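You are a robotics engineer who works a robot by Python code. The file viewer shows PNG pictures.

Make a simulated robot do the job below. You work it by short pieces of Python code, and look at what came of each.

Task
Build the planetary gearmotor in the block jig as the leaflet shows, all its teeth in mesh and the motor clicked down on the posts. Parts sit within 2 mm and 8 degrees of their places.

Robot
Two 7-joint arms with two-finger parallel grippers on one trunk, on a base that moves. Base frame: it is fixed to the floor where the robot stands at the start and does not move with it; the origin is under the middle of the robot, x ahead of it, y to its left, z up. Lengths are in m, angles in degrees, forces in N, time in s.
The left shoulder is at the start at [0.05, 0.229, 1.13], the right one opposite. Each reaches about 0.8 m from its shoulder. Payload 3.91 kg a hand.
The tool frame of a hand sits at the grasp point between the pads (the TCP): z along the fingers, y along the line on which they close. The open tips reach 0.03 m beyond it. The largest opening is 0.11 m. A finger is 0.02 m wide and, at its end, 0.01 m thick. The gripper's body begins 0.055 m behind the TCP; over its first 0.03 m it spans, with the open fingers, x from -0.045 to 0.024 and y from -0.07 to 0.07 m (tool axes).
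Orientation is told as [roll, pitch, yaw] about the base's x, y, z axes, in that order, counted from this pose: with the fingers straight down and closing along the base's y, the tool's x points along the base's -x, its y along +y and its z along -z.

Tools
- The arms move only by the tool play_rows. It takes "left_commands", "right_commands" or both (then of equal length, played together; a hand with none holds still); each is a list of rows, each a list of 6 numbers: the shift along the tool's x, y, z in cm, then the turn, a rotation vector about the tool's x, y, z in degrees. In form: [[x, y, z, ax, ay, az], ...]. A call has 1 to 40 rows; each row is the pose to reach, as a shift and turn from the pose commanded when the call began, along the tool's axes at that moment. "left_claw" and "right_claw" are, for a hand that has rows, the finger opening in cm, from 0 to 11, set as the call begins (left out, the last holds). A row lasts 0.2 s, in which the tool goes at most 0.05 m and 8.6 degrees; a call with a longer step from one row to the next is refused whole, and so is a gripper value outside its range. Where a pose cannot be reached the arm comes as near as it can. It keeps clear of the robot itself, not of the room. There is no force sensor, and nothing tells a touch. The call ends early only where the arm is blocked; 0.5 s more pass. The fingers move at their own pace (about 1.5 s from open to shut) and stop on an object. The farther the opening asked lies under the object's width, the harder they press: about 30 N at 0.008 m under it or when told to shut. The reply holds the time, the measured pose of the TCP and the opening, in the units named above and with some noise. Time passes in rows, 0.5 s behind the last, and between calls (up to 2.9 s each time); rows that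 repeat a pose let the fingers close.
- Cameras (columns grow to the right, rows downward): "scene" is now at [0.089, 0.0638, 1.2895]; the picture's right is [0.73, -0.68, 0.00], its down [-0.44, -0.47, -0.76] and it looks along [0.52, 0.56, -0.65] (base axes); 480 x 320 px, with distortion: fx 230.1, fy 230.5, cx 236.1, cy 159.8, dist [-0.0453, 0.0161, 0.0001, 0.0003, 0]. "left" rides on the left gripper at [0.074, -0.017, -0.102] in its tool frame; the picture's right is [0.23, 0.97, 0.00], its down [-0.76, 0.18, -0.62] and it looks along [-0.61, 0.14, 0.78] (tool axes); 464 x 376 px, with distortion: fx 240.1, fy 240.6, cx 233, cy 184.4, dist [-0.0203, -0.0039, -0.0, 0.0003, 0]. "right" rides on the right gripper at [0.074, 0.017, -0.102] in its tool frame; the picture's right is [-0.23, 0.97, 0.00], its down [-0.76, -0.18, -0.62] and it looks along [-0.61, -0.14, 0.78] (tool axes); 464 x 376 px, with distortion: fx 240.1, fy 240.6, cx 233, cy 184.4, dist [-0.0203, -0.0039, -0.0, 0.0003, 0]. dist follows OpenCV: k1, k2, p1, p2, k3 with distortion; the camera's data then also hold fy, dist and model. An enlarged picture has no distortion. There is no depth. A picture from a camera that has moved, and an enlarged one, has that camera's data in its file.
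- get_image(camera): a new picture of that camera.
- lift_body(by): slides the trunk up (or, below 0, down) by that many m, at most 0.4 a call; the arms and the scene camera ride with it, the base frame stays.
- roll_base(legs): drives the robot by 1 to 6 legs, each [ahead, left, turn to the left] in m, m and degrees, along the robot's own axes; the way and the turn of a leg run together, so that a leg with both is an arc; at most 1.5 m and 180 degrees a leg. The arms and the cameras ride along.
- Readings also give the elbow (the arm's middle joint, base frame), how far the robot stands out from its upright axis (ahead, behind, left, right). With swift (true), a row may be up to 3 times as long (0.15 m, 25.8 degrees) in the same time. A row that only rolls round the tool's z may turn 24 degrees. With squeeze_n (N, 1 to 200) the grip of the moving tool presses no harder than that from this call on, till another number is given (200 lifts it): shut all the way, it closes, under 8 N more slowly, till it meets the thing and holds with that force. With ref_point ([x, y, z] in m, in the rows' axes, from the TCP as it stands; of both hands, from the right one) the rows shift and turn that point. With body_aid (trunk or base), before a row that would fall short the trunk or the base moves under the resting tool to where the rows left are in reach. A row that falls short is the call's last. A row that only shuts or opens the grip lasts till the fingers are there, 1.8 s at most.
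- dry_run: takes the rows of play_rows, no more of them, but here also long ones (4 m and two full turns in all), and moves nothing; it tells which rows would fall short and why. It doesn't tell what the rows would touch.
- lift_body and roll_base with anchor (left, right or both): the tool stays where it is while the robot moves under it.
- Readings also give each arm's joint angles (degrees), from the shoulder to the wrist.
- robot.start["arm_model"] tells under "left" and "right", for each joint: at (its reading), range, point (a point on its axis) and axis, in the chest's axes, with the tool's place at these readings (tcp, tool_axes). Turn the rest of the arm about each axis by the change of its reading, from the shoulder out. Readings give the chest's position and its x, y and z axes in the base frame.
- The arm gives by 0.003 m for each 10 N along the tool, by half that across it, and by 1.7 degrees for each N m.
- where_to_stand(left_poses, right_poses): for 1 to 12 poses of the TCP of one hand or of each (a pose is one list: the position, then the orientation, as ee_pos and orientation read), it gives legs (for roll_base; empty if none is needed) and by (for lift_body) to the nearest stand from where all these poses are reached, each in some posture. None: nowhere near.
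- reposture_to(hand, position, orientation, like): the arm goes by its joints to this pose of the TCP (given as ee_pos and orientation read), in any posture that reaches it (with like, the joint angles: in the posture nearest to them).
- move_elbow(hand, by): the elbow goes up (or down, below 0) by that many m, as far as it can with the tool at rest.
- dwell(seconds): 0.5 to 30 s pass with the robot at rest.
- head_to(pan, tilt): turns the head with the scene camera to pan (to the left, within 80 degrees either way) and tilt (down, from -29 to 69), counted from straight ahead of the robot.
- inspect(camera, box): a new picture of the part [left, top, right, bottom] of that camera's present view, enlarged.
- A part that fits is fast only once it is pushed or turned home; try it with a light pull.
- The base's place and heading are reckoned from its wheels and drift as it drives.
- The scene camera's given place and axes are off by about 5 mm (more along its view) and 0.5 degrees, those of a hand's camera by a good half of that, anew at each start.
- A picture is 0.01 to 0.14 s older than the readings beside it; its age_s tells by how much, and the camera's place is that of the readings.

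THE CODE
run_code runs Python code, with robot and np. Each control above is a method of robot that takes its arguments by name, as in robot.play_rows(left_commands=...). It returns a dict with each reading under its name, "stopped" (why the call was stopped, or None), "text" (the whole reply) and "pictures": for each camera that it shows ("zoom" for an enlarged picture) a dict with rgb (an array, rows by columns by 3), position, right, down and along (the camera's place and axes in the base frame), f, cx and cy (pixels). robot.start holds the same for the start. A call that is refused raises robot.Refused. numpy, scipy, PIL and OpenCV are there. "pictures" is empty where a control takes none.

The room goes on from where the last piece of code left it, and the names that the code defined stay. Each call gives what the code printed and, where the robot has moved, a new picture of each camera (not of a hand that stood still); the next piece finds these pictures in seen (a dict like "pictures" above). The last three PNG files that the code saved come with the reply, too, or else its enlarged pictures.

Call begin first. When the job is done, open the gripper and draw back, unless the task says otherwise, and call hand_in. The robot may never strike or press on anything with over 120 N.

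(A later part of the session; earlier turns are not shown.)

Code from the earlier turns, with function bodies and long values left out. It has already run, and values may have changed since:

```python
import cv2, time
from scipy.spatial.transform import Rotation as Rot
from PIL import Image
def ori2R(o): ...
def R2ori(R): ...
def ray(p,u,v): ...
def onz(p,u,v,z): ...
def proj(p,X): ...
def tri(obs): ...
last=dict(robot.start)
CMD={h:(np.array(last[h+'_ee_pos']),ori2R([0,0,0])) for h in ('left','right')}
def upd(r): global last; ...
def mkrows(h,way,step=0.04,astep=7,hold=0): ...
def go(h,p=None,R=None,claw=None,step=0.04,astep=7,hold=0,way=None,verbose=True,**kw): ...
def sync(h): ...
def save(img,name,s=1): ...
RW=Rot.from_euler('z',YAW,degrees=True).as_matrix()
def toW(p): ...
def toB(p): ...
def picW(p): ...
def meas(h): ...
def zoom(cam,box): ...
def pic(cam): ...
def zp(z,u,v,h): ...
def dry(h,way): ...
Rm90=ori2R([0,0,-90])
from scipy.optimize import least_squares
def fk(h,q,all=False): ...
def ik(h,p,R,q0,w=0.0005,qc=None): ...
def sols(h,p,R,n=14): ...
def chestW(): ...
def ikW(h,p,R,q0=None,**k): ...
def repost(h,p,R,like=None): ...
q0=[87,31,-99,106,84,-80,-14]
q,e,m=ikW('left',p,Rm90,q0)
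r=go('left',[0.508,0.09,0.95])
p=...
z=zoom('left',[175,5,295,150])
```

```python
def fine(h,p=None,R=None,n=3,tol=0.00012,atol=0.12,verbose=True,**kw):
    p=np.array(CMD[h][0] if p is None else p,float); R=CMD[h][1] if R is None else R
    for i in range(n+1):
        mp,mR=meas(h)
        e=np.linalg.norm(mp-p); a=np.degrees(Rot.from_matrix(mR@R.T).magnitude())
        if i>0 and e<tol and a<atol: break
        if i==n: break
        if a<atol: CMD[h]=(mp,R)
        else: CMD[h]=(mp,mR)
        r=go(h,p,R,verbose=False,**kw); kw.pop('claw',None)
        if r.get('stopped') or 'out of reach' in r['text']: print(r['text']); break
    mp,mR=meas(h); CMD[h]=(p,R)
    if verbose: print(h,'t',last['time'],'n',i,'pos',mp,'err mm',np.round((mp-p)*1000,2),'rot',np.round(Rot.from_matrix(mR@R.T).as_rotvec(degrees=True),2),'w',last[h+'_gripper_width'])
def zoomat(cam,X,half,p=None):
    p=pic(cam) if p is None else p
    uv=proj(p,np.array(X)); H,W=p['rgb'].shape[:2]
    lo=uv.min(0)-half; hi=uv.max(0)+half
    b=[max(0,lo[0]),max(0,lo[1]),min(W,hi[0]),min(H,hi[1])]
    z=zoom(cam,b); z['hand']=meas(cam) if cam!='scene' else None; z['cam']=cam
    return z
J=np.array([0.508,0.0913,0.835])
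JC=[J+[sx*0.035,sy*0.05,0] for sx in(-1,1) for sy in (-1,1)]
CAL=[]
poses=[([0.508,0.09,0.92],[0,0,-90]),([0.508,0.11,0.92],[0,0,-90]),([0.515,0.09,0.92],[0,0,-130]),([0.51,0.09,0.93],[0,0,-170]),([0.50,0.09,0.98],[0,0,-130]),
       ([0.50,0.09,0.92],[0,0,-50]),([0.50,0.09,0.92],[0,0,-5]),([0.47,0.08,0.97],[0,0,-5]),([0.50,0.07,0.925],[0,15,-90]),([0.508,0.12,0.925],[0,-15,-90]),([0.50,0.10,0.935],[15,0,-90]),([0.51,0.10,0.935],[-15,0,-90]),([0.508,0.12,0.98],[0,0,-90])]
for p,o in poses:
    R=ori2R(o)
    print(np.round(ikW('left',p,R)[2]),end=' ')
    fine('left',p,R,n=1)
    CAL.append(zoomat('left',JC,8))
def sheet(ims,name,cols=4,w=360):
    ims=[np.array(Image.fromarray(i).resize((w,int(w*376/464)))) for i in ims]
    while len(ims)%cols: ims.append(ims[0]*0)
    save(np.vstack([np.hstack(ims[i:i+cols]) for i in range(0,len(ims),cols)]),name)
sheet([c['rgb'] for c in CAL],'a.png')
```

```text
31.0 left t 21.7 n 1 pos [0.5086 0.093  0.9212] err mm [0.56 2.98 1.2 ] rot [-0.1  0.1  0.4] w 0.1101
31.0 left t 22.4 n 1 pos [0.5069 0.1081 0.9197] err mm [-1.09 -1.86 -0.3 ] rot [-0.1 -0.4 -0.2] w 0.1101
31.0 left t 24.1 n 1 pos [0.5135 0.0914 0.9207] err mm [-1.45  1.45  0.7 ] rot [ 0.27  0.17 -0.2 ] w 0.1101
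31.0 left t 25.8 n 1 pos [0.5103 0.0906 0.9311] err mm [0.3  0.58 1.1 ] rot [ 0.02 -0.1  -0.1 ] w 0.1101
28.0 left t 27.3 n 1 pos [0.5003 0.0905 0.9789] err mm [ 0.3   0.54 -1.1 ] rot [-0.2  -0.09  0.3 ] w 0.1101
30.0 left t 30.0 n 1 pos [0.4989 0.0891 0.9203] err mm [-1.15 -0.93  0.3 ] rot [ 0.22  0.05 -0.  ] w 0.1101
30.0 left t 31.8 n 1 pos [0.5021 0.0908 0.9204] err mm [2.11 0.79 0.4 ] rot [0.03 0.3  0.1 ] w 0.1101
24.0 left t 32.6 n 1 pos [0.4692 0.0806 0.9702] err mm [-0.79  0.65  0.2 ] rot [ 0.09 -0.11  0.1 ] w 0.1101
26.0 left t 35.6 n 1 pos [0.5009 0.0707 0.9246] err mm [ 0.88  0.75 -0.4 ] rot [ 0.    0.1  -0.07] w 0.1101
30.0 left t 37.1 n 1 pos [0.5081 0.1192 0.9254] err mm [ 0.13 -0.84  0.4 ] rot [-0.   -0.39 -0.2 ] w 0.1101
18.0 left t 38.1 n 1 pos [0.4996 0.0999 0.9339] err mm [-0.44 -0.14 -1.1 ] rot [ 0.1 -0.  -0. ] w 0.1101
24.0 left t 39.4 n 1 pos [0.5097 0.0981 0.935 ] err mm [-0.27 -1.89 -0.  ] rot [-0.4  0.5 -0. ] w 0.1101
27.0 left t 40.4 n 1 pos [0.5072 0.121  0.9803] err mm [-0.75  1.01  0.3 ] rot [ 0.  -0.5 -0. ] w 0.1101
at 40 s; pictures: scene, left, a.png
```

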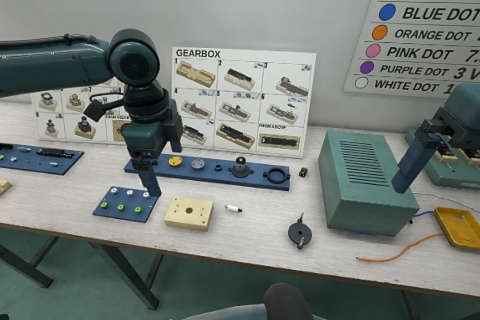

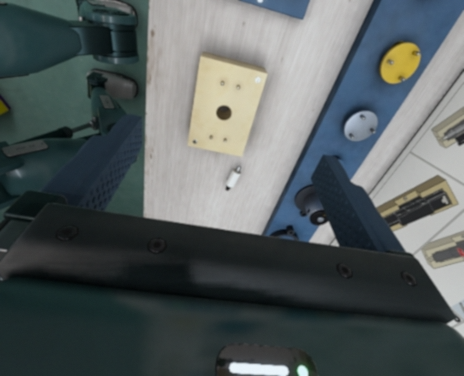

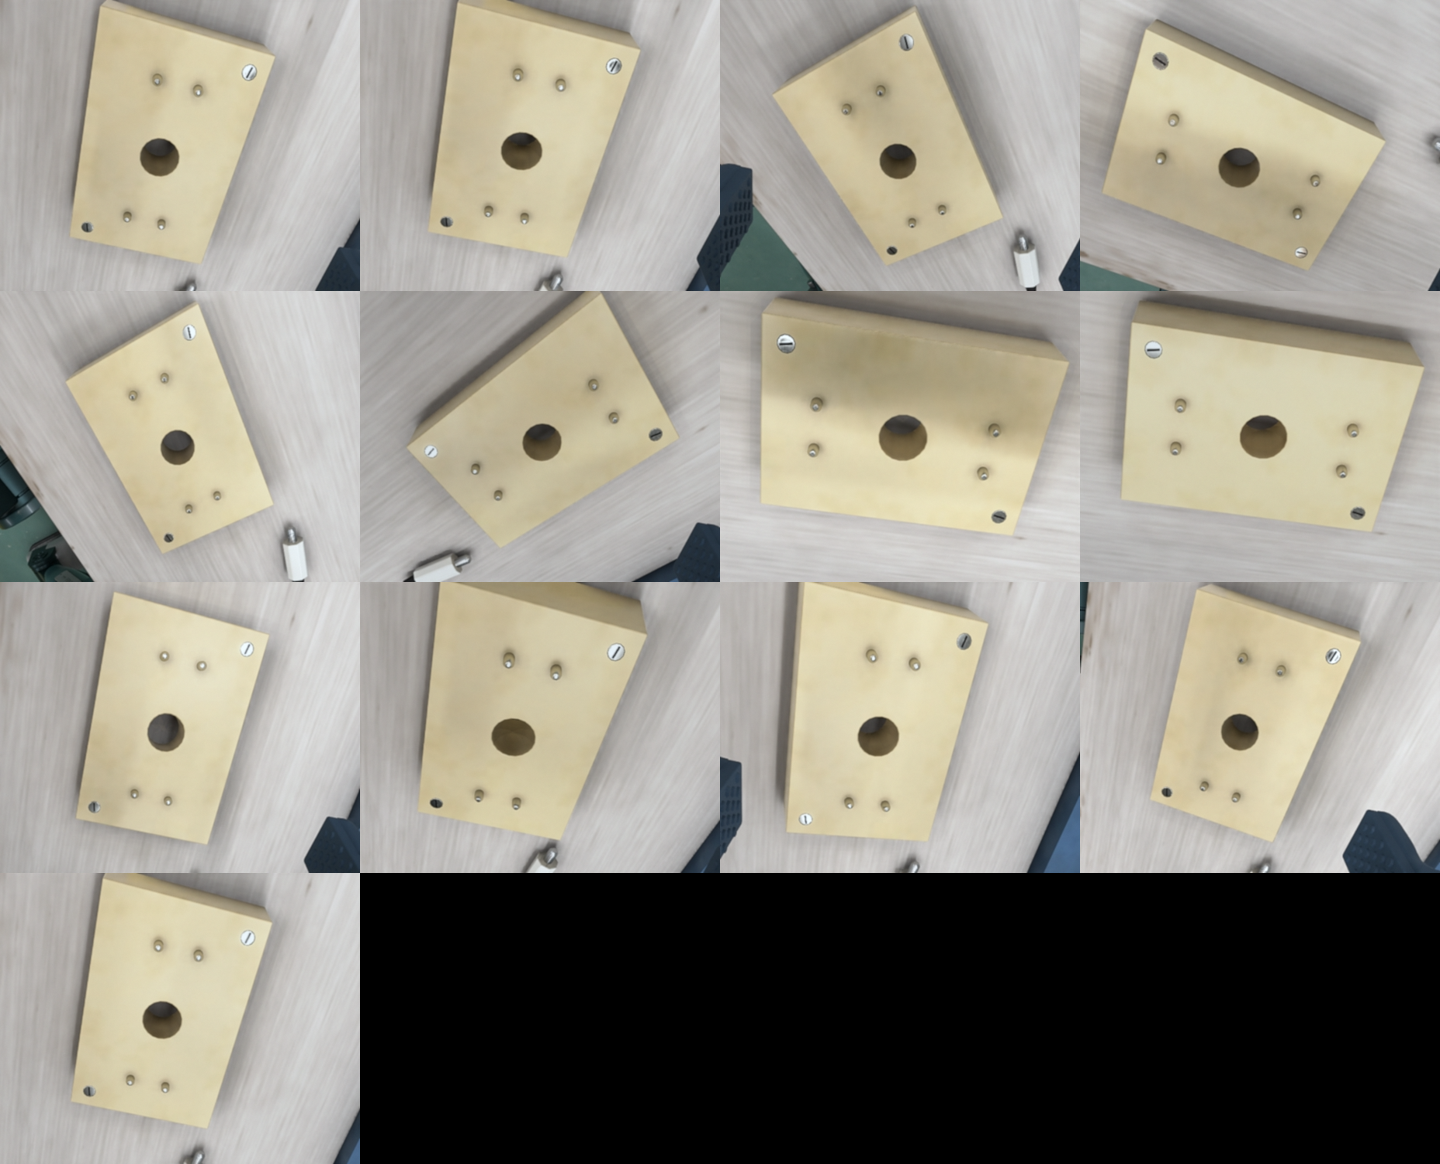

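```python
from scipy import ndimage as ndi
def rays(p,uv):
    uv=np.atleast_2d(uv).astype(float); fx=p['f']; fy=p.get('fy',fx)
    if p.get('dist') is not None:
        K=np.array([[fx,0,p['cx']],[0,fy,p['cy']],[0,0,1.]])
        xy=cv2.undistortPoints(uv[:,None,:],K,np.array(p['dist'],float))[:,0]
    else: xy=np.c_[(uv[:,0]-p['cx'])/fx,(uv[:,1]-p['cy'])/fy]
    return p['along']+xy[:,:1]*p['right']+xy[:,1:]*p['down']
def back(p,uv,z):
    d=rays(p,uv); return p['position']+d*((z-p['position'][2])/d[:,2])[:,None]
def corr(p,he):
    q=dict(p); C=np.c_[p['right'],p['down'],p['along']]
    U,_,Vt=np.linalg.svd(C); C=U@Vt
    q['position']=p['position']+C@np.array(he[:3]); C=C@Rot.from_rotvec(he[3:6]).as_matrix()
    q['right'],q['down'],q['along']=C.T
    if len(he)>6:
        q['f']=p['f']*(1+he[6])
    return q
def samp(img,uv):
    return np.stack([ndi.map_coordinates(img[...,c],[uv[...,1],uv[...,0]],order=1,mode='nearest') for c in range(img.shape[2])],-1)
def edges(p,X,N,rng_,sign=0,sig=0.8,minc=6,wts=None):
    img=ndi.gaussian_filter(p['rgb'].astype(float),[sig,sig,0]); H,W=img.shape[:2]
    s=np.linspace(-rng_,rng_,61); out=[];idx=[]
    UV=proj(p,(X[:,None]+s[None,:,None]*N[:,None]).reshape(-1,3)).reshape(len(X),-1,2)
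    I=samp(img,UV)
    for k in range(len(X)):
        uv=UV[k]
        if uv.min()<2 or uv[:,0].max()>W-3 or uv[:,1].max()>H-3: continue
        dpx=np.linalg.norm(uv[1]-uv[0]); G=ndi.gaussian_filter1d(I[k],max(0.6/dpx,0.7),axis=0,order=1,mode='nearest')/dpx
        if wts is not None: g=G@np.array(wts,float)
        else: g=np.linalg.norm(G,axis=1) if sign==0 else sign*G.mean(1)
        j=np.argmax(g)
        if j<2 or j>58 or g[j]<minc: continue
        d=0.5*(g[j-1]-g[j+1])/(g[j-1]-2*g[j]+g[j+1])
        out.append(uv[j]+d*(uv[j+1]-uv[j-1])/2); idx.append(k)
    return np.array(out).reshape(-1,2),np.array(idx,int)
def circ(c,r,n=48,a0=0,a1=360):
    a=np.radians(np.linspace(a0,a1,n,endpoint=False)); N=np.c_[np.cos(a),np.sin(a),0*a]
    return np.array(c)+r*N,N
def ortho(p,c,half,n=500):
    # top-down view: up = +x, left = +y
    g=np.linspace(half,-half,n); X,Y=np.meshgrid(g,g,indexing='ij')
    uv=proj(p,np.c_[c[0]+X.ravel(),c[1]+Y.ravel(),np.full(n*n,c[2])]).astype(np.float32).reshape(n,n,2)
    return cv2.remap(p['rgb'],uv[...,0],uv[...,1],cv2.INTER_CUBIC)
# coarse: hole blob
obs=[]
for c in CAL:
    g=c['rgb'].astype(float).mean(2); lab,n=ndi.label(ndi.binary_opening(g<125,iterations=4))
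    uv0=proj(c,J)[0]; cm=np.array(ndi.center_of_mass(lab>0,lab,range(1,n+1)))[:,::-1]
    k=np.argmin(np.linalg.norm(cm-uv0,axis=1)); obs.append((c,*cm[k]))
Xh,res=tri(obs); print(Xh,np.round(np.array(res)*1000,2))
save(np.hstack([ortho(CAL[i],Xh,0.06) for i in (0,3,7)]),'a.png')
```

```text
[0.5041 0.0957 0.8299] [1.63 0.45 0.81 0.62 1.27 0.95 0.15 0.84 0.71 0.03 1.59 1.03 0.55]
at 40 s; pictures: a.png
```

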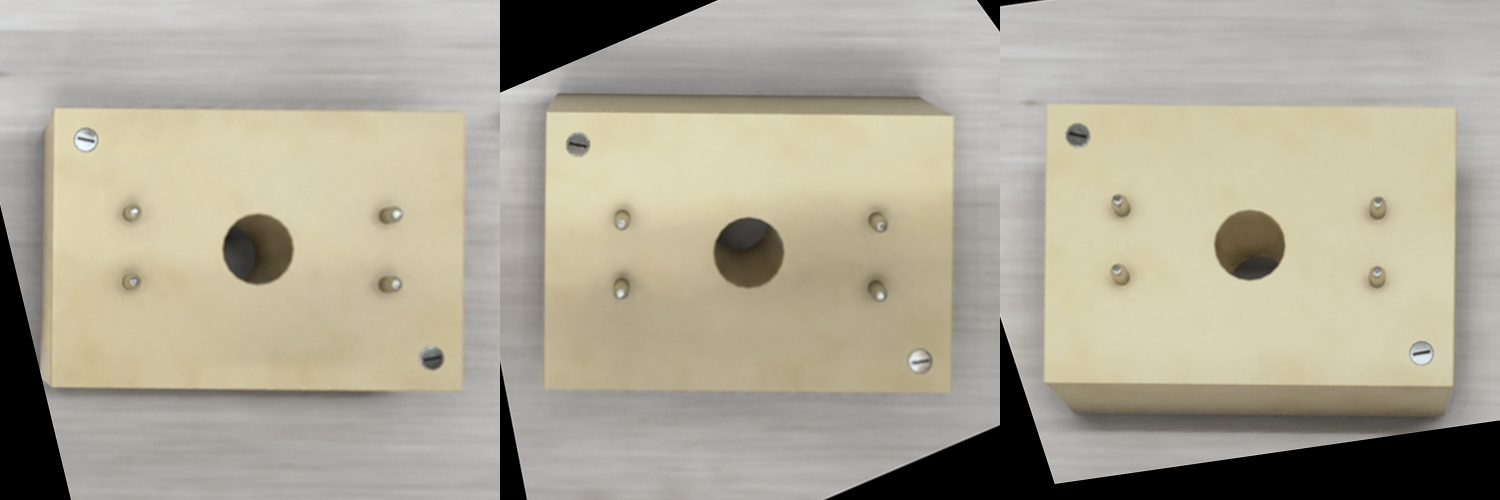

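```python
def Rz(a): return Rot.from_euler('z',a,degrees=True).as_matrix()
def jigmodel(g):
    # g: x,y,z,yaw,a,b,r,sx,sy,sr
    c=np.array(g[:3]);R=Rz(g[3]);a,b,r,sx,sy,sr=g[4:10];F=[]
    for k,(n,d,L) in enumerate([([1,0,0],a,b),([-1,0,0],a,b),([0,1,0],b,a),([0,-1,0],b,a)]):
        n=np.array(n,float);t=np.array([-n[1],n[0],0]);s=np.linspace(-L*.92,L*.92,24)
        F.append((c+(n*d+s[:,None]*t)@R.T,np.tile(R@n,(24,1))))
    F.append(circ(c,r,40))
    for s in (1,-1): F.append(circ(c+R@[s*sx,s*sy,0],sr,14))
    return F
def jigres(p,g,E):
    c=np.array(g[:3]);R=Rz(g[3]);a,b,r,sx,sy,sr=g[4:10];o=[]
    for k,uv in enumerate(E):
        if len(uv)==0: continue
        Q=(back(p,uv,g[2])-c)@R
        o.append([lambda:Q[:,0]-a,lambda:-Q[:,0]-a,lambda:Q[:,1]-b,lambda:-Q[:,1]-b,lambda:np.hypot(Q[:,0],Q[:,1])-r,
          lambda:np.hypot(Q[:,0]-sx,Q[:,1]-sy)-sr,lambda:np.hypot(Q[:,0]+sx,Q[:,1]+sy)-sr][k]())
    return np.concatenate(o)*1000
def jigedges(p,g,rg): return [edges(p,X,N,rg if k<5 else min(rg,0.0008),minc=2.5)[0] for k,(X,N) in enumerate(jigmodel(g))]
g=np.array([0.5041,0.0957,0.83,-0.55,0.0333,0.049,0.0084,0.026,0.0412,0.0029])
EE=[]
for (c,u,v) in obs:
    gi=g.copy(); gi[:3]=back(c,[u,v],g[2])[0]
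    for rg in (0.0015,0.001):
        E=jigedges(c,gi,rg)
        s=least_squares(lambda x:jigres(c,np.r_[x,gi[4:]],E),gi[:4],loss='cauchy',f_scale=0.15,x_scale=[1e-3,1e-3,1e-3,1]); gi[:4]=s.x
    EE.append(E)
def fall(x): return np.concatenate([jigres(corr(c,x[10:]),x[:10],E) for c,E in zip(CAL,EE)])
xs=np.r_[[1e-3]*3,1,[1e-3]*6,[1e-3]*3,[5e-3]*3]
s=least_squares(fall,np.r_[g,np.zeros(6)],loss='cauchy',f_scale=0.2,x_scale=xs)
g=s.x[:10].copy(); HE={'left':s.x[10:].copy()}
print(np.round(g*1000,2),HE,np.median(np.abs(s.fun)))
for c,E in zip(CAL,EE):
    cc=corr(c,HE['left'])
    s=least_squares(lambda x:jigres(cc,np.r_[x,g[4:]],E),g[:4],loss='cauchy',f_scale=0.1,x_scale=[1e-3,1e-3,1e-3,1])
    print(np.round((s.x-g[:4])*[1000,1000,1000,1],2),round(np.median(np.abs(s.fun)),3))
```

```text
[504.08  95.87 828.51 973.17  32.9   48.09   8.27  25.12  40.62   2.71] {'left': array([-0.0005, -0.0022,  0.0047,  0.0014,  0.0109, -0.0235])} 0.28255105111567924
[ 0.16 -1.4   1.06  0.08] 0.071
[ 1.13 -0.21 -1.23 -0.  ] 0.076
[ 0.04  0.17 -1.24  0.01] 0.049
[-0.42 -0.01 -0.48 -0.03] 0.064
[ 0.52  0.91 -0.2   0.09] 0.07
[-0.34  0.52 -1.65 -0.17] 0.094
[ 0.2  -0.08 -0.89  0.19] 0.077
[-0.49  0.17  1.23 -0.02] 0.074
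[ 0.29 -0.1  -0.22  0.04] 0.064
[-0.03  0.38  1.26  0.17] 0.106
[-0.36 -0.06 -0.23 -0.05] 0.094
[-0.12 -0.25 -0.32  0.06] 0.077
[-0.12  0.83  2.15  0.13] 0.067
at 40 s; pictures: none, as the robot has not moved
```

```python
for c in CAL:
    p,R=c['hand']; print(R.T@(c['position']-p),R.T@c['along'],R.T@c['right'],c['f'],c['cx'],c['cy'],c['age_s'])
g0=np.array([0.5041,0.0957,0.83,-0.55,0.0333,0.049,0.0084,0.026,0.0412,0.0029])
s=least_squares(fall,np.r_[g0,np.zeros(6)],x_scale=xs,loss='soft_l1',f_scale=0.3); print(np.round(s.x*1000,2),np.median(np.abs(s.fun)))
# per-view 6-dof with shared model shape
def fall2(x):
    gg=np.r_[g0[:4],x[:1],0.049,x[1:5]]
    return np.concatenate([jigres(corr(c,x[5+6*i:11+6*i]),gg,E) for i,(c,E) in enumerate(zip(CAL,EE))])
s=least_squares(fall2,np.r_[g0[4],g0[6:],np.zeros(6*len(CAL))],x_scale=1e-3,loss='cauchy',f_scale=0.1)
print(s.x[:5]*1000,np.median(np.abs(s.fun))); print(np.round(s.x[5:].reshape(-1,6)*[1000,1000,1000,57.3,57.3,57.3],2))
```

```text
[ 0.0729 -0.0174 -0.1037] [-0.6062  0.1418  0.7826] [ 0.2269  0.974  -0.0008] 586.8 215.9 395.8 0.042
[ 0.0748 -0.0175 -0.1015] [-0.6061  0.141   0.7828] [ 0.2261  0.9741 -0.0004] 643.8 225.2 354.4 0.045
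[ 0.0741 -0.0189 -0.1016] [-0.6045  0.1432  0.7836] [ 0.2301  0.9732 -0.0004] 560.5 254.6 378.8 0.053
[ 0.0724 -0.0185 -0.1013] [-0.6072  0.1413  0.7819] [0.2274 0.9738 0.0006] 654.0 223.8 421.9 0.027
[ 0.0755 -0.0178 -0.1019] [-0.6076  0.1402  0.7819] [0.2274 0.9738 0.002 ] 623.8 224.1 469.4 0.034
[ 0.0747 -0.0159 -0.1011] [-0.6063  0.1401  0.7828] [0.228  0.9737 0.0025] 590.6 212.1 376.1 0.03
[ 0.0742 -0.0156 -0.1019] [-0.6072  0.1422  0.7817] [ 0.2273  0.9738 -0.0007] 736.7 225.9 405.6 0.054
[ 0.0735 -0.0165 -0.1017] [-0.6087  0.1408  0.7809] [0.2258 0.9742 0.0005] 931.3 202.8 417.2 0.025
[ 0.0735 -0.0172 -0.102 ] [-0.6082  0.1418  0.7811] [0.228  0.9736 0.0008] 579.8 203.8 378.7 0.038
[ 0.0738 -0.0183 -0.1024] [-0.607   0.1429  0.7817] [ 0.2287  0.9736 -0.0003] 674.3 207.8 428.9 0.045
[ 0.0734 -0.0184 -0.1015] [-0.6074  0.1388  0.7822] [0.2263 0.974  0.0029] 649.7 274.5 419.0 0.05
[ 0.0743 -0.0179 -0.1022] [-0.6074  0.142   0.7815] [0.2279 0.9736 0.0003] 610.9 140.4 373.6 0.055
[ 0.075  -0.0184 -0.1022] [-0.605   0.1419  0.7835] [ 0.2271  0.9738 -0.001 ] 775.3 238.5 423.3 0.027
[504.14  95.83 828.96 648.24  32.56  47.74   8.2   25.05  40.36   2.68  -0.53  -2.57   6.04   0.2    9.2  -18.14] 0.32050500335121734
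[33.3386  8.3903 25.8002 41.5404  2.7134] 0.03703180661452244
[[-0.68 -2.7  -0.08 -0.22  0.23  0.19]
 [-1.63 -0.47 -1.41 -0.14  0.31  0.12]
 [-0.54  0.83 -0.48  0.04  0.22  0.19]
 [-0.1  -0.52 -0.55 -0.07  0.15  0.09]
 [-0.99  1.35  0.23  0.06  0.08  0.17]
 [-0.91  0.81 -1.26 -0.08  0.18  0.01]
 [ 0.22 -0.14 -0.72  0.02 -0.09  0.21]
 [-0.69 -1.47  0.38 -0.07  0.17  0.08]
 [-0.02 -1.41 -0.68 -0.19 -0.05  0.12]
 [-0.67 -0.02  1.12  0.14  0.15  0.16]
 [ 0.39  0.85 -0.42  0.03  0.25  0.04]
 [-2.27 -0.76 -0.44  0.09  0.4   0.32]
 [-0.85 -1.42  1.06 -0.19  0.26  0.18]]
at 40 s; pictures: none, as the robot has not moved
```

```python
G=np.r_[g0[:4],s.x[0],0.049,s.x[1:5]]
D6=s.x[5:].reshape(-1,6); HE['left']=D6.mean(0); print(HE)
def holeblob(c,X):
    gI=c['rgb'].astype(float).mean(2); lab,n=ndi.label(ndi.binary_opening(gI<125,iterations=4))
    uv0=proj(c,X)[0]; cm=np.array(ndi.center_of_mass(lab>0,lab,range(1,n+1)))[:,::-1]
    return cm[np.argmin(np.linalg.norm(cm-uv0,axis=1))]
def locate(z,blob=True,mask=None,rgs=(0.0015,0.0008),wrot=1.0,verbose=False):
    c=corr(z,HE[z['cam']])
    if blob: c['position']=c['position']+(G[:3]-back(c,holeblob(c,G[:3]),G[2])[0])
    x=np.zeros(6)
    for rg in rgs:
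        E=jigedges(corr(c,x),G,rg)
        if mask is not None: E=[e if k in mask else e[:0] for k,e in enumerate(E)]
        s=least_squares(lambda x:np.r_[jigres(corr(c,x),G,E),x[:3]*1000*0.05,x[3:]*57.3*wrot],x,loss='cauchy',f_scale=0.1,x_scale=1e-3); x=s.x
    q=corr(c,x); q['q']=(round(float(np.median(np.abs(s.fun))),3),len(s.fun))
    if verbose: print('locate',q['q'],np.round(x*[1000,1000,1000,57.3,57.3,57.3],2))
    return q
MT={'left':np.array([0.074,-0.0174,-0.102]),'right':np.array([0.074,0.0174,-0.102])}
MR={}
Cs=np.mean([c['hand'][1].T@np.c_[c['right'],c['down'],c['along']] for c in CAL],0); U,_,Vt=np.linalg.svd(Cs); MR['left']=U@Vt
def handof(q):
    h=q['cam']; he=HE[h]
    C=np.c_[q['right'],q['down'],q['along']]@Rot.from_rotvec(he[3:6]).as_matrix().T
    R=C@MR[h].T
    return q['position']-C@he[:3]-R@MT[h],R
for c,(p,o) in zip(CAL,poses):
    q=locate(c); hp,hR=handof(q); print(q['q'],np.round((hp-c['hand'][0])*1000,2),np.round(Rot.from_matrix(hR@c['hand'][1].T).as_rotvec(degrees=True),2))
def probe(tag=''):
    q=locate(zoomat('left',JC,8)); hp,hR=handof(q)
    print(tag,'cmd',np.round(CMD['left'][0]*1000,1),'vis-cmd',np.round((hp-CMD['left'][0])*1000,2),np.round(Rot.from_matrix(hR@CMD['left'][1].T).as_rotvec(degrees=True),2),'read-cmd',np.round((meas('left')[0]-CMD['left'][0])*1000,1),q['q'])
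    return q
JC=[G[:3]+[sx*0.034,sy*0.05,0] for sx in(-1,1) for sy in (-1,1)]
b=np.array([0.504,0.096,0.90])
for d in [(0,0,0),(0.5,0,0),(1,0,0),(0.5,0,0),(0,0,0),(0,0.5,0),(0,1,0),(0,0,0),(0,0,-1),(0,0,-10),(0,0,30),(0,0,0),(20,0,0),(-20,0,0),(0,20,0),(0,-10,0),(0,0,0)]:
    go('left',b+np.array(d)/1000,Rm90,hold=1,verbose=False); probe()
```

```text
{'left': array([-0.0007, -0.0004, -0.0002, -0.0008,  0.003 ,  0.0025])}
(0.042, 170) [-0.03  0.31  0.33] [-0.05 -0.12 -0.05]
(0.042, 170) [-0.9   1.27  0.39] [ 0.02 -0.12  0.01]
(0.039, 170) [-0.71  0.45  0.18] [ 0.11 -0.15  0.13]
(0.035, 170) [-1.42  0.45 -0.53] [0.03 0.05 0.01]
(0.038, 170) [-0.65  0.45  0.46] [ 0.1   0.09 -0.1 ]
(0.04, 170) [0.68 0.95 0.58] [-0.12  0.15  0.15]
(0.048, 168) [-0.2   2.16  0.39] [-0.09 -0.01 -0.22]
(0.033, 170) [ 0.5   0.68 -1.3 ] [-0.02 -0.14 -0.05]
(0.042, 170) [-0.03  0.02  0.04] [-0.23  0.02 -0.05]
(0.039, 167) [-0.64 -1.12 -0.33] [ 0.14 -0.02  0.03]
(0.031, 168) [-0.02 -1.07  0.27] [0.01 0.15 0.05]
(0.041, 170) [-1.49  0.63  0.37] [ 0.13 -0.26 -0.02]
(0.038, 170) [-0.7   0.87 -1.43] [ 0.05 -0.13 -0.01]
 cmd [504.  96. 900.] vis-cmd [-1.48  2.33  0.35] [ 0.1  -0.37  0.02] read-cmd [-1.9  2.4  0.8] (0.035, 170)
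 cmd [504.5  96.  900. ] vis-cmd [-0.9   2.51  0.49] [ 0.06 -0.41  0.03] read-cmd [-1.1  1.8 -0.8] (0.036, 170)
 cmd [505.  96. 900.] vis-cmd [-0.74  1.82  0.5 ] [ 0.13 -0.34 -0.02] read-cmd [-1.1  2.  -0.1] (0.037, 170)
 cmd [504.5  96.  900. ] vis-cmd [-0.33  1.98  0.48] [ 0.12 -0.37 -0.  ] read-cmd [-0.6  2.  -0.1] (0.036, 170)
 cmd [504.  96. 900.] vis-cmd [0.24 2.02 0.52] [ 0.12 -0.36  0.01] read-cmd [-0.1  2.1 -0. ] (0.04, 170)
 cmd [504.   96.5 900. ] vis-cmd [-0.78  1.37  1.53] [ 0.09 -0.39  0.01] read-cmd [-0.3  1.2  1. ] (0.037, 170)
 cmd [504.  97. 900.] vis-cmd [-0.81  1.51  1.56] [ 0.09 -0.43  0.02] read-cmd [0.1 1.  1.6] (0.037, 170)
 cmd [504.  96. 900.] vis-cmd [-0.61  1.52  1.57] [ 0.08 -0.41  0.01] read-cmd [-0.   1.7  1. ] (0.038, 170)
 cmd [504.  96. 899.] vis-cmd [-0.6   1.59  0.47] [ 0.12 -0.37  0.03] read-cmd [-0.2  2.3  0.3] (0.034, 170)
 cmd [504.  96. 890.] vis-cmd [-1.06  1.58  0.86] [ 0.1  -0.47  0.05] read-cmd [-0.5  1.5  1.1] (0.038, 170)
 cmd [504.  96. 930.] vis-cmd [-2.64  0.91  0.62] [-0.05 -0.42 -0.01] read-cmd [-1.9  0.2  0.5] (0.038, 170)
 cmd [504.  96. 900.] vis-cmd [-3.46  0.29 -0.07] [ 0.09 -0.4   0.03] read-cmd [-2.8 -0.1 -0. ] (0.04, 170)
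 cmd [524.  96. 900.] vis-cmd [-3.49 -0.87  1.07] [ 0.15 -0.38  0.06] read-cmd [-2.8 -0.4 -0.7] (0.033, 170)
 cmd [484.  96. 900.] vis-cmd [-2.27  0.57 -0.16] [ 0.16 -0.42  0.1 ] read-cmd [-2.8  0.8  0.5] (0.035, 170)
 cmd [504. 116. 900.] vis-cmd [-2.81  0.37  0.  ] [ 0.13 -0.34  0.  ] read-cmd [-3.9  0.2  1. ] (0.032, 170)
 cmd [504.  86. 900.] vis-cmd [-1.83  1.23 -1.43] [-0.01 -0.4   0.09] read-cmd [-1.3  0.8 -2.3] (0.04, 170)
 cmd [504.  96. 900.] vis-cmd [-2.    0.52 -0.81] [ 0.03 -0.4   0.01] read-cmd [-2.2  0.8 -1.7] (0.036, 170)
at 52 s; pictures: scene, left, 130_zoom.png, 133_zoom.png, 136_zoom.png
```

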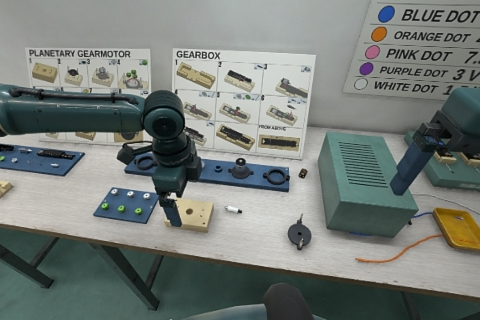

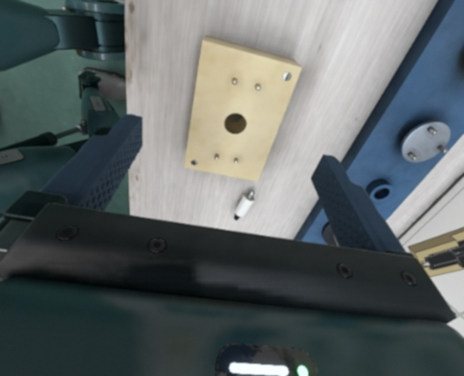

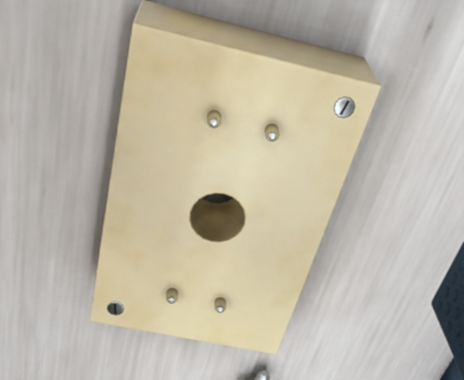

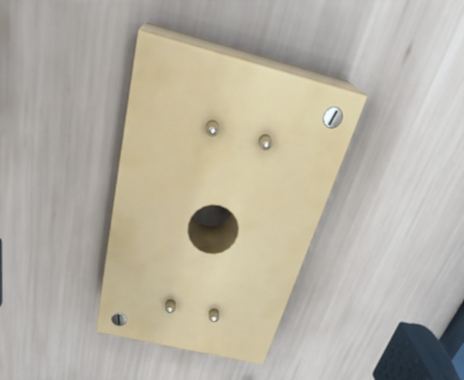

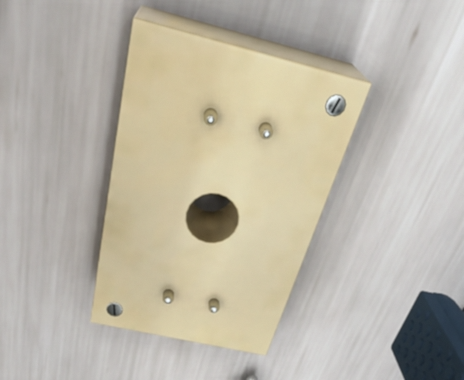

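```python
def probe(tag=''):
    q=locate(zoomat('left',JC,8)); hp,hR=handof(q)
    print(tag,np.round(CMD['left'][0]*1000,1),'vis-cmd',np.round((hp-CMD['left'][0])*1000,2),np.round(Rot.from_matrix(hR@CMD['left'][1].T).as_rotvec(degrees=True),2),'read',np.round((meas('left')[0]-CMD['left'][0])*1000,1),last['left_joint angles'],np.round(toW(last['chest position'])*1000,1))
    return q
for i in range(3): upd(robot.dwell(seconds=1)); probe('dw')
for i in range(6): go('left',verbose=False); probe('z0')
for i in range(6): go('left',CMD['left'][0]+[0,0,-0.0003],verbose=False); probe('dz')
for i in range(6): go('left',CMD['left'][0]+[0.0003,0,0],verbose=False); probe('dx')
save(pic('left')['rgb'],'a.png')
```

```text
dw [504.  96. 900.] vis-cmd [-2.01  0.47 -1.02] [ 0.07 -0.35  0.  ] read [-2.3  0.8 -1.8] [96.4, 45.4, -105.1, 114.0, 89.5, -78.6, -22.1] [  93.2  -76.  1127.6]
dw [504.  96. 900.] vis-cmd [-2.03  0.48 -1.01] [ 0.06 -0.38  0.01] read [-2.3  0.8 -1.8] [96.4, 45.4, -105.1, 114.0, 89.5, -78.6, -22.1] [  93.2  -76.  1127.6]
dw [504.  96. 900.] vis-cmd [-2.07  0.51 -1.02] [ 0.07 -0.41  0.01] read [-2.3  0.9 -1.8] [96.4, 45.4, -105.1, 114.0, 89.5, -78.6, -22.1] [  93.2  -76.  1127.6]
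z0 [504.  96. 900.] vis-cmd [-2.04  0.52 -1.01] [ 0.04 -0.39  0.  ] read [-2.3  0.9 -1.8] [96.4, 45.4, -105.1, 114.0, 89.5, -78.6, -22.1] [  93.2  -76.  1127.6]
z0 [504.  96. 900.] vis-cmd [-1.99  0.5  -0.99] [ 0.06 -0.35  0.01] read [-2.3  0.9 -1.8] [96.4, 45.4, -105.1, 114.0, 89.5, -78.6, -22.1] [  93.2  -76.  1127.6]
z0 [504.  96. 900.] vis-cmd [-2.02  0.52 -1.  ] [ 0.04 -0.37  0.01] read [-2.3  0.9 -1.8] [96.4, 45.4, -105.1, 114.0, 89.5, -78.6, -22.1] [  93.2  -76.  1127.6]
z0 [504.  96. 900.] vis-cmd [-2.02  0.49 -0.99] [ 0.07 -0.37  0.01] read [-2.3  0.8 -1.8] [96.4, 45.4, -105.1, 114.0, 89.5, -78.6, -22.1] [  93.2  -76.  1127.6]
z0 [504.  96. 900.] vis-cmd [-2.01  0.5  -1.  ] [ 0.06 -0.36  0.01] read [-2.3  0.9 -1.8] [96.4, 45.4, -105.1, 114.0, 89.5, -78.6, -22.1] [  93.2  -76.  1127.6]
z0 [504.  96. 900.] vis-cmd [-2.02  0.49 -1.  ] [ 0.06 -0.37  0.01] read [-2.3  0.8 -1.8] [96.4, 45.4, -105.1, 114.0, 89.5, -78.6, -22.1] [  93.2  -76.  1127.6]
dz [504.   96.  899.7] vis-cmd [-2.01  0.49 -0.69] [ 0.07 -0.36  0.01] read [-2.3  0.8 -1.5] [96.4, 45.4, -105.1, 114.0, 89.5, -78.6, -22.1] [  93.2  -76.  1127.6]
dz [504.   96.  899.4] vis-cmd [-2.01  0.51 -0.4 ] [ 0.05 -0.37  0.01] read [-2.3  0.8 -1.2] [96.4, 45.4, -105.1, 114.0, 89.5, -78.6, -22.1] [  93.2  -76.  1127.6]
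dz [504.   96.  899.1] vis-cmd [-1.34  0.59 -0.1 ] [ 0.06 -0.45  0.02] read [-1.3  0.7 -0.1] [96.4, 45.4, -105.1, 113.8, 89.6, -78.6, -22.2] [  93.2  -76.  1127.6]
dz [504.   96.  898.8] vis-cmd [-1.51  0.66  0.17] [ 0.04 -0.44  0.03] read [-1.4  0.7  0.2] [96.4, 45.4, -105.1, 113.8, 89.6, -78.6, -22.2] [  93.2  -76.  1127.6]
dz [504.   96.  898.5] vis-cmd [-1.67  1.64  0.45] [ 0.06 -0.41  0.04] read [-0.5  2.3 -0.9] [96.4, 45.6, -105.1, 113.9, 89.5, -78.6, -22.3] [  93.2  -76.  1127.6]
dz [504.   96.  898.2] vis-cmd [-0.7   1.85 -0.14] [ 0.09 -0.42  0.05] read [-1.   1.7 -0.7] [96.3, 45.6, -105.1, 113.7, 89.5, -78.5, -22.5] [  93.2  -76.  1127.6]
dx [504.3  96.  898.2] vis-cmd [-1.07  1.81 -0.21] [ 0.09 -0.44  0.03] read [-1.3  1.6 -0.8] [96.3, 45.5, -105.1, 113.7, 89.4, -78.5, -22.5] [  93.2  -76.  1127.6]
dx [504.6  96.  898.2] vis-cmd [-1.4   1.74 -0.21] [ 0.11 -0.44  0.02] read [-1.7  1.7 -0.8] [96.3, 45.5, -105.1, 113.7, 89.4, -78.5, -22.5] [  93.2  -76.  1127.6]
dx [504.9  96.  898.2] vis-cmd [-0.73  1.88  0.76] [ 0.1  -0.42  0.02] read [-0.   1.5 -0.1] [96.4, 45.5, -105.0, 113.5, 89.6, -78.6, -22.6] [  93.2  -76.  1127.7]
dx [505.2  96.  898.2] vis-cmd [-0.93  1.85  0.85] [ 0.13 -0.41  0.01] read [-0.3  1.6 -0. ] [96.4, 45.5, -105.0, 113.5, 89.6, -78.6, -22.6] [  93.2  -76.  1127.6]
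dx [505.5  96.  898.2] vis-cmd [-0.22  2.04  0.87] [ 0.1  -0.4   0.02] read [-0.1  1.6  0.6] [96.4, 45.4, -105.0, 113.2, 89.6, -78.6, -22.8] [  93.2  -76.  1127.6]
dx [505.8  96.  898.2] vis-cmd [-0.52  1.99  0.88] [ 0.11 -0.37  0.01] read [-0.4  1.5  0.6] [96.3, 45.4, -105.0, 113.2, 89.6, -78.6, -22.8] [  93.2  -76.  1127.6]
at 61 s; pictures: scene, a.png
```

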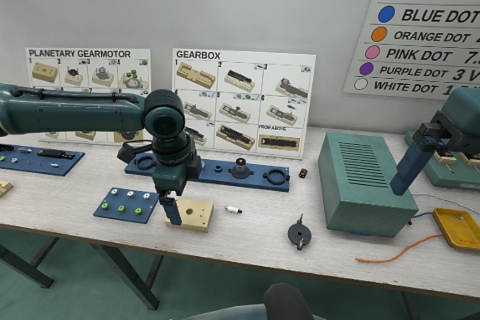

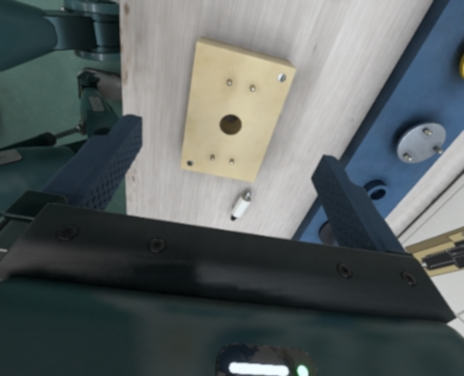

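```python
def probe(tag=''):
    q=locate(zoomat('left',JC,8)); hp,hR=handof(q)
    print(tag,np.round(CMD['left'][0]*1000,1),'vis-cmd',np.round((hp-CMD['left'][0])*1000,2),np.round(Rot.from_matrix(hR@CMD['left'][1].T).as_rotvec(degrees=True),2),'read',np.round((meas('left')[0]-CMD['left'][0])*1000,1),last['left_joint angles'],np.round(toW(last['chest position'])*1000,1))
    return q
b=np.array([0.504,0.096,0.895])
for d in [(0,0),(0,0),(0,0),(0.3,0),(0.6,0),(0.6,0.4),(0,0)]:
    t=b+[d[0]/1000,d[1]/1000,0]
    go('left',way=[(t+[0,0,0.01],Rm90),(t+[0,0,0.01],Rm90),(t+[0,0,0.005],Rm90),(t,Rm90)],verbose=False); probe('fast')
for d in [(0,0),(0,0),(0,0),(0.3,0),(0.6,0),(0.6,0.4),(0,0)]:
    t=b+[d[0]/1000,d[1]/1000,0]
    go('left',way=[(t+[0,0,0.01],Rm90)]+[(t+[0,0,k/1000],Rm90) for k in range(10,-1,-1)],verbose=False); probe('slow')
for d in [(0,0),(0,0),(0,0),(0.3,0),(0.6,0),(0.6,0.4),(0,0)]:
    t=b+[d[0]/1000,d[1]/1000,0]
    go('left',way=[(t+[0.004,0.006,0.005],Rm90)]*3+[(t,Rm90)],verbose=False); probe('diag')
save(pic('left')['rgb'],'a.png')
```

```text
fast [504.  96. 895.] vis-cmd [-0.47  1.76  1.4 ] [ 0.09 -0.37  0.03] read [ 0.1  0.7 -0.5] [95.9, 45.5, -105.0, 113.6, 89.2, -78.5, -22.5] [  93.2  -76.  1127.6]
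fast [504.  96. 895.] vis-cmd [-0.46  0.77  1.49] [ 0.07 -0.33  0.01] read [-1.1 -0.   1.6] [95.6, 45.4, -104.6, 113.5, 89.1, -78.7, -22.4] [  93.2  -76.  1127.6]
fast [504.  96. 895.] vis-cmd [-0.7   1.7   1.56] [ 0.11 -0.34  0.04] read [-2.4  2.5  0.3] [95.4, 45.6, -104.4, 113.6, 89.0, -78.9, -22.5] [  93.2  -76.  1127.6]
fast [504.3  96.  895. ] vis-cmd [-0.24  1.39  1.15] [ 0.1  -0.4   0.02] read [-0.7  1.5  0.3] [95.2, 45.6, -104.1, 113.4, 88.9, -79.0, -22.5] [  93.2  -76.  1127.7]
fast [504.6  96.  895. ] vis-cmd [-0.76  1.81  1.05] [ 0.09 -0.39  0.  ] read [-1.3  1.9  0.2] [94.7, 45.5, -104.5, 113.3, 88.2, -78.4, -22.5] [  92.4  -75.5 1132.6]
fast [504.6  96.4 895. ] vis-cmd [-0.77  1.38  0.16] [ 0.09 -0.42  0.03] read [-1.   1.5 -0.3] [94.3, 45.6, -104.3, 113.3, 88.0, -78.5, -22.5] [  92.4  -75.5 1132.6]
fast [504.  96. 895.] vis-cmd [-1.31  1.83  1.48] [ 0.1  -0.4   0.03] read [-1.   0.6  0.6] [94.3, 45.7, -104.0, 113.6, 88.0, -78.8, -22.3] [  92.4  -75.5 1132.6]
slow [504.  96. 895.] vis-cmd [-0.43  1.53  1.1 ] [ 0.1  -0.4   0.03] read [ 0.8  0.6 -0.1] [93.9, 45.6, -103.7, 113.4, 87.9, -78.9, -22.4] [  92.4  -75.5 1132.6]
slow [504.  96. 895.] vis-cmd [-0.65  1.67  1.29] [ 0.1  -0.39  0.02] read [0.6 0.7 0.1] [96.0, 45.5, -105.1, 113.6, 89.2, -78.4, -22.4] [  92.1  -76.8 1128. ]
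slow [504.  96. 895.] vis-cmd [-0.32  1.73  1.47] [ 0.09 -0.43  0.03] read [0.9 0.8 0.3] [95.8, 45.5, -104.8, 113.5, 89.1, -78.6, -22.5] [  92.1  -76.8 1128. ]
slow [504.3  96.  895. ] vis-cmd [-0.55  1.77  0.93] [ 0.09 -0.44  0.02] read [ 0.7  0.8 -0.3] [95.5, 45.6, -104.6, 113.5, 89.0, -78.7, -22.5] [  92.1  -76.8 1128. ]
slow [504.6  96.  895. ] vis-cmd [-0.95  1.86  0.17] [ 0.11 -0.44  0.02] read [-1.8  1.5 -1.5] [95.2, 45.6, -104.3, 113.5, 88.7, -78.8, -22.5] [  92.1  -76.8 1128. ]
slow [504.6  96.4 895. ] vis-cmd [-0.91  2.29  0.81] [ 0.11 -0.35  0.01] read [-0.2  2.4  0.8] [94.0, 45.7, -104.4, 113.3, 87.7, -78.3, -22.5] [  92.1  -76.7 1134.8]
slow [504.  96. 895.] vis-cmd [-1.    1.23  1.6 ] [ 0.07 -0.38  0.01] read [-0.6  2.1  0.3] [93.8, 45.5, -104.1, 113.4, 87.6, -78.5, -22.3] [  92.1  -76.7 1134.8]
diag [504.  96. 895.] vis-cmd [-0.55  1.54  1.19] [ 0.08 -0.36  0.03] read [-0.2  2.4 -0. ] [93.7, 45.6, -103.9, 113.3, 87.6, -78.6, -22.4] [  92.2  -76.8 1134.8]
diag [504.  96. 895.] vis-cmd [-0.46  1.2   1.05] [ 0.1  -0.38  0.02] read [0.3 1.9 0.5] [93.5, 45.5, -103.8, 113.3, 87.5, -78.7, -22.3] [  92.1  -76.7 1134.9]
diag [504.  96. 895.] vis-cmd [-0.98  1.84  0.12] [ 0.13 -0.36  0.01] read [-0.6  0.8  0.3] [93.3, 45.7, -103.6, 113.4, 87.3, -78.7, -22.3] [  92.1  -76.7 1134.9]
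diag [504.3  96.  895. ] vis-cmd [-0.18  1.64  0.86] [ 0.13 -0.39  0.03] read [ 0.8  2.1 -0. ] [93.2, 45.6, -103.4, 113.1, 87.3, -78.9, -22.5] [  92.1  -76.7 1134.9]
diag [504.6  96.  895. ] vis-cmd [-0.24  1.35  1.79] [ 0.13 -0.4   0.04] read [-0.1  0.9  0.9] [93.1, 45.5, -103.2, 113.1, 87.3, -79.1, -22.5] [  92.   -76.7 1134.9]
diag [504.6  96.4 895. ] vis-cmd [-0.18  2.04  1.84] [ 0.1  -0.4   0.03] read [0.2 3.  1.6] [93.2, 45.6, -104.1, 113.0, 87.1, -78.3, -22.6] [  91.4  -77.5 1139.6]
diag [504.  96. 895.] vis-cmd [0.13 1.33 1.01] [ 0.11 -0.41  0.02] read [0.4 2.4 0.1] [93.0, 45.4, -103.9, 113.1, 86.9, -78.4, -22.4] [  91.6  -77.6 1139.6]
at 96 s; pictures: scene, left, a.png
```

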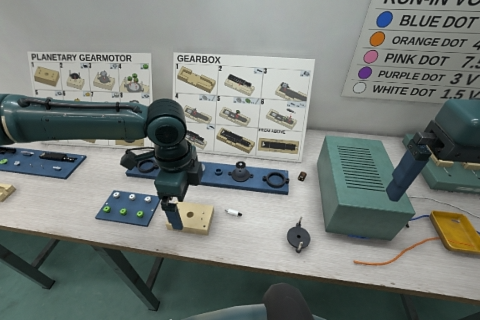

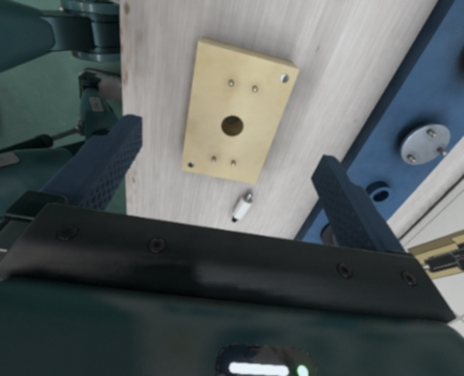

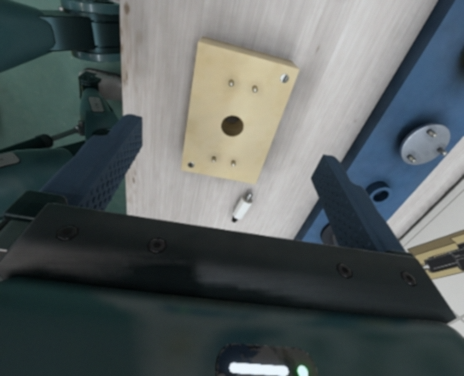

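```python
POSE={}
def setpose(z,q):
    z=dict(z)
    for k in ('position','right','down','along'): z[k]=q[k]
    return z
def look(cam,jig=True,**k):
    p=pic(cam); p['cam']=cam
    if jig: q=locate(zoomat(cam,JC,8,p),**k)
    else: q=corr(p,HE[cam])
    POSE[cam]=setpose(p,q); POSE[cam]['q']=q.get('q'); POSE[cam]['jz']=q
    return POSE[cam]
def close(cam,X,half=32):
    p=POSE[cam]; uv=proj(p,np.array(X))[0]; H,W=p['rgb'].shape[:2]
    hw=half*W/H
    u=np.clip(uv[0],hw,W-hw); v=np.clip(uv[1],half,H-half)
    z=zoom(cam,[u-hw,v-half,u+hw,v+half]); z['cam']=cam
    return setpose(z,p)
def vis(h='left'): return handof(POSE[h])
CMD['left']=(CMD['left'][0],Rot.from_rotvec([0.08,-0.38,0],degrees=True).as_matrix()@Rm90)
go('left',[0.515,0.19,0.90],Rm90)
look('left',verbose=True); print(vis())
PL=[[0.538,0.309],[0.538,0.264],[0.538,0.220],[0.492,0.309],[0.492,0.264],[0.492,0.220]]
ims=[close('left',[*PL[i],0.825]) for i in (2,5)]
save(np.hstack([i['rgb'] for i in ims]),'a.png',1.5)
```

```text
left t 97.2 pos [0.5144 0.1905 0.9022] err mm [-0.6  0.5  2.2] rot [-0.1  0.2 -0.1] w 0.1101
locate (0.029, 124) [ 0.05  1.23 -1.24  0.37  0.01 -0.08]
(array([0.514 , 0.189 , 0.9017]), array([[ 0.    ,  1.    , -0.0035],
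       [ 1.    , -0.    ,  0.0038],
       [ 0.0038, -0.0035, -1.    ]]))
at 97 s; pictures: scene, left, a.png
```

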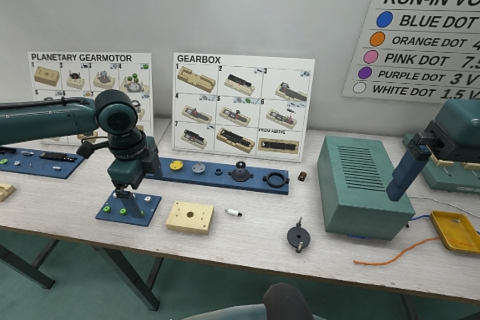

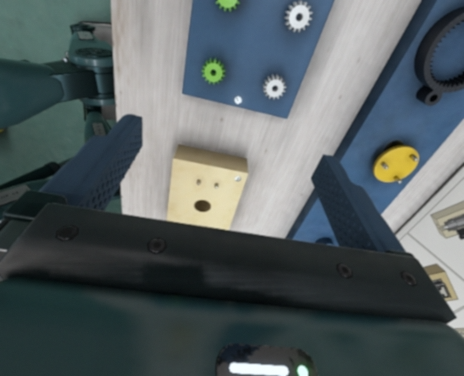

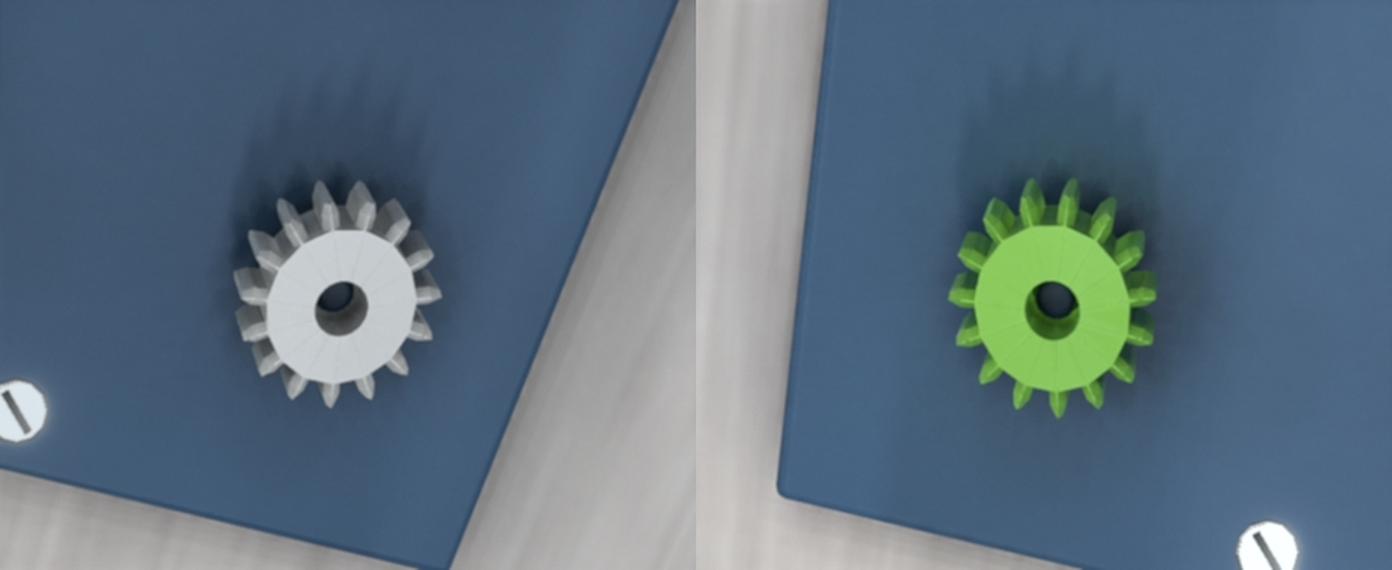

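```python
VP0=ims
PARTS={'ring1':[0.650,0.272,0.835],'yel':[0.660,0.183,0.838],'grey':[0.658,0.115,0.838],'motor':[0.650,-0.006,0.84],'ring2':[0.648,-0.104,0.835]}
V={k:[] for k in PARTS}
Ry0=ori2R([0,0,0])
go('left',way=[([0.53,0.19,0.95],Rm90)])
for k,X in PARTS.items():
    go('left',[X[0]-0.04,X[1],0.935 if k in('motor','ring2') else 0.92],ori2R([0,0,-10]),hold=1)
    look('left',jig=False); V[k].append(close('left',X,48 if k in('motor','ring1','ring2') else 32))
sheet([V[k][0]['rgb'] for k in PARTS],'a.png',3,520)
```

```text
left t 98.1 pos [0.5303 0.1916 0.9489] err mm [ 0.3  1.6 -1.1] rot [ 0.   0.2 -0.1] w 0.1101
left t 101.1 pos [0.6089 0.273  0.9202] err mm [-1.1  1.   0.2] rot [-0.06  0.21  0.  ] w 0.1101
left t 102.2 pos [0.6199 0.1841 0.9202] err mm [-0.1  1.1  0.2] rot [ 0.03  0.2  -0.  ] w 0.1101
left t 103.2 pos [0.6182 0.1156 0.9195] err mm [ 0.2  0.6 -0.5] rot [ 0.03  0.2  -0.  ] w 0.1101
left t 104.6 pos [ 0.6102 -0.0034  0.9349] err mm [ 0.2  2.6 -0.1] rot [ 0.03  0.2  -0.  ] w 0.1101
left t 105.7 pos [ 0.6077 -0.1017  0.9346] err mm [-0.3  2.3 -0.4] rot [ 0.03  0.2  -0.  ] w 0.1101
at 106 s; pictures: scene, left, a.png
```

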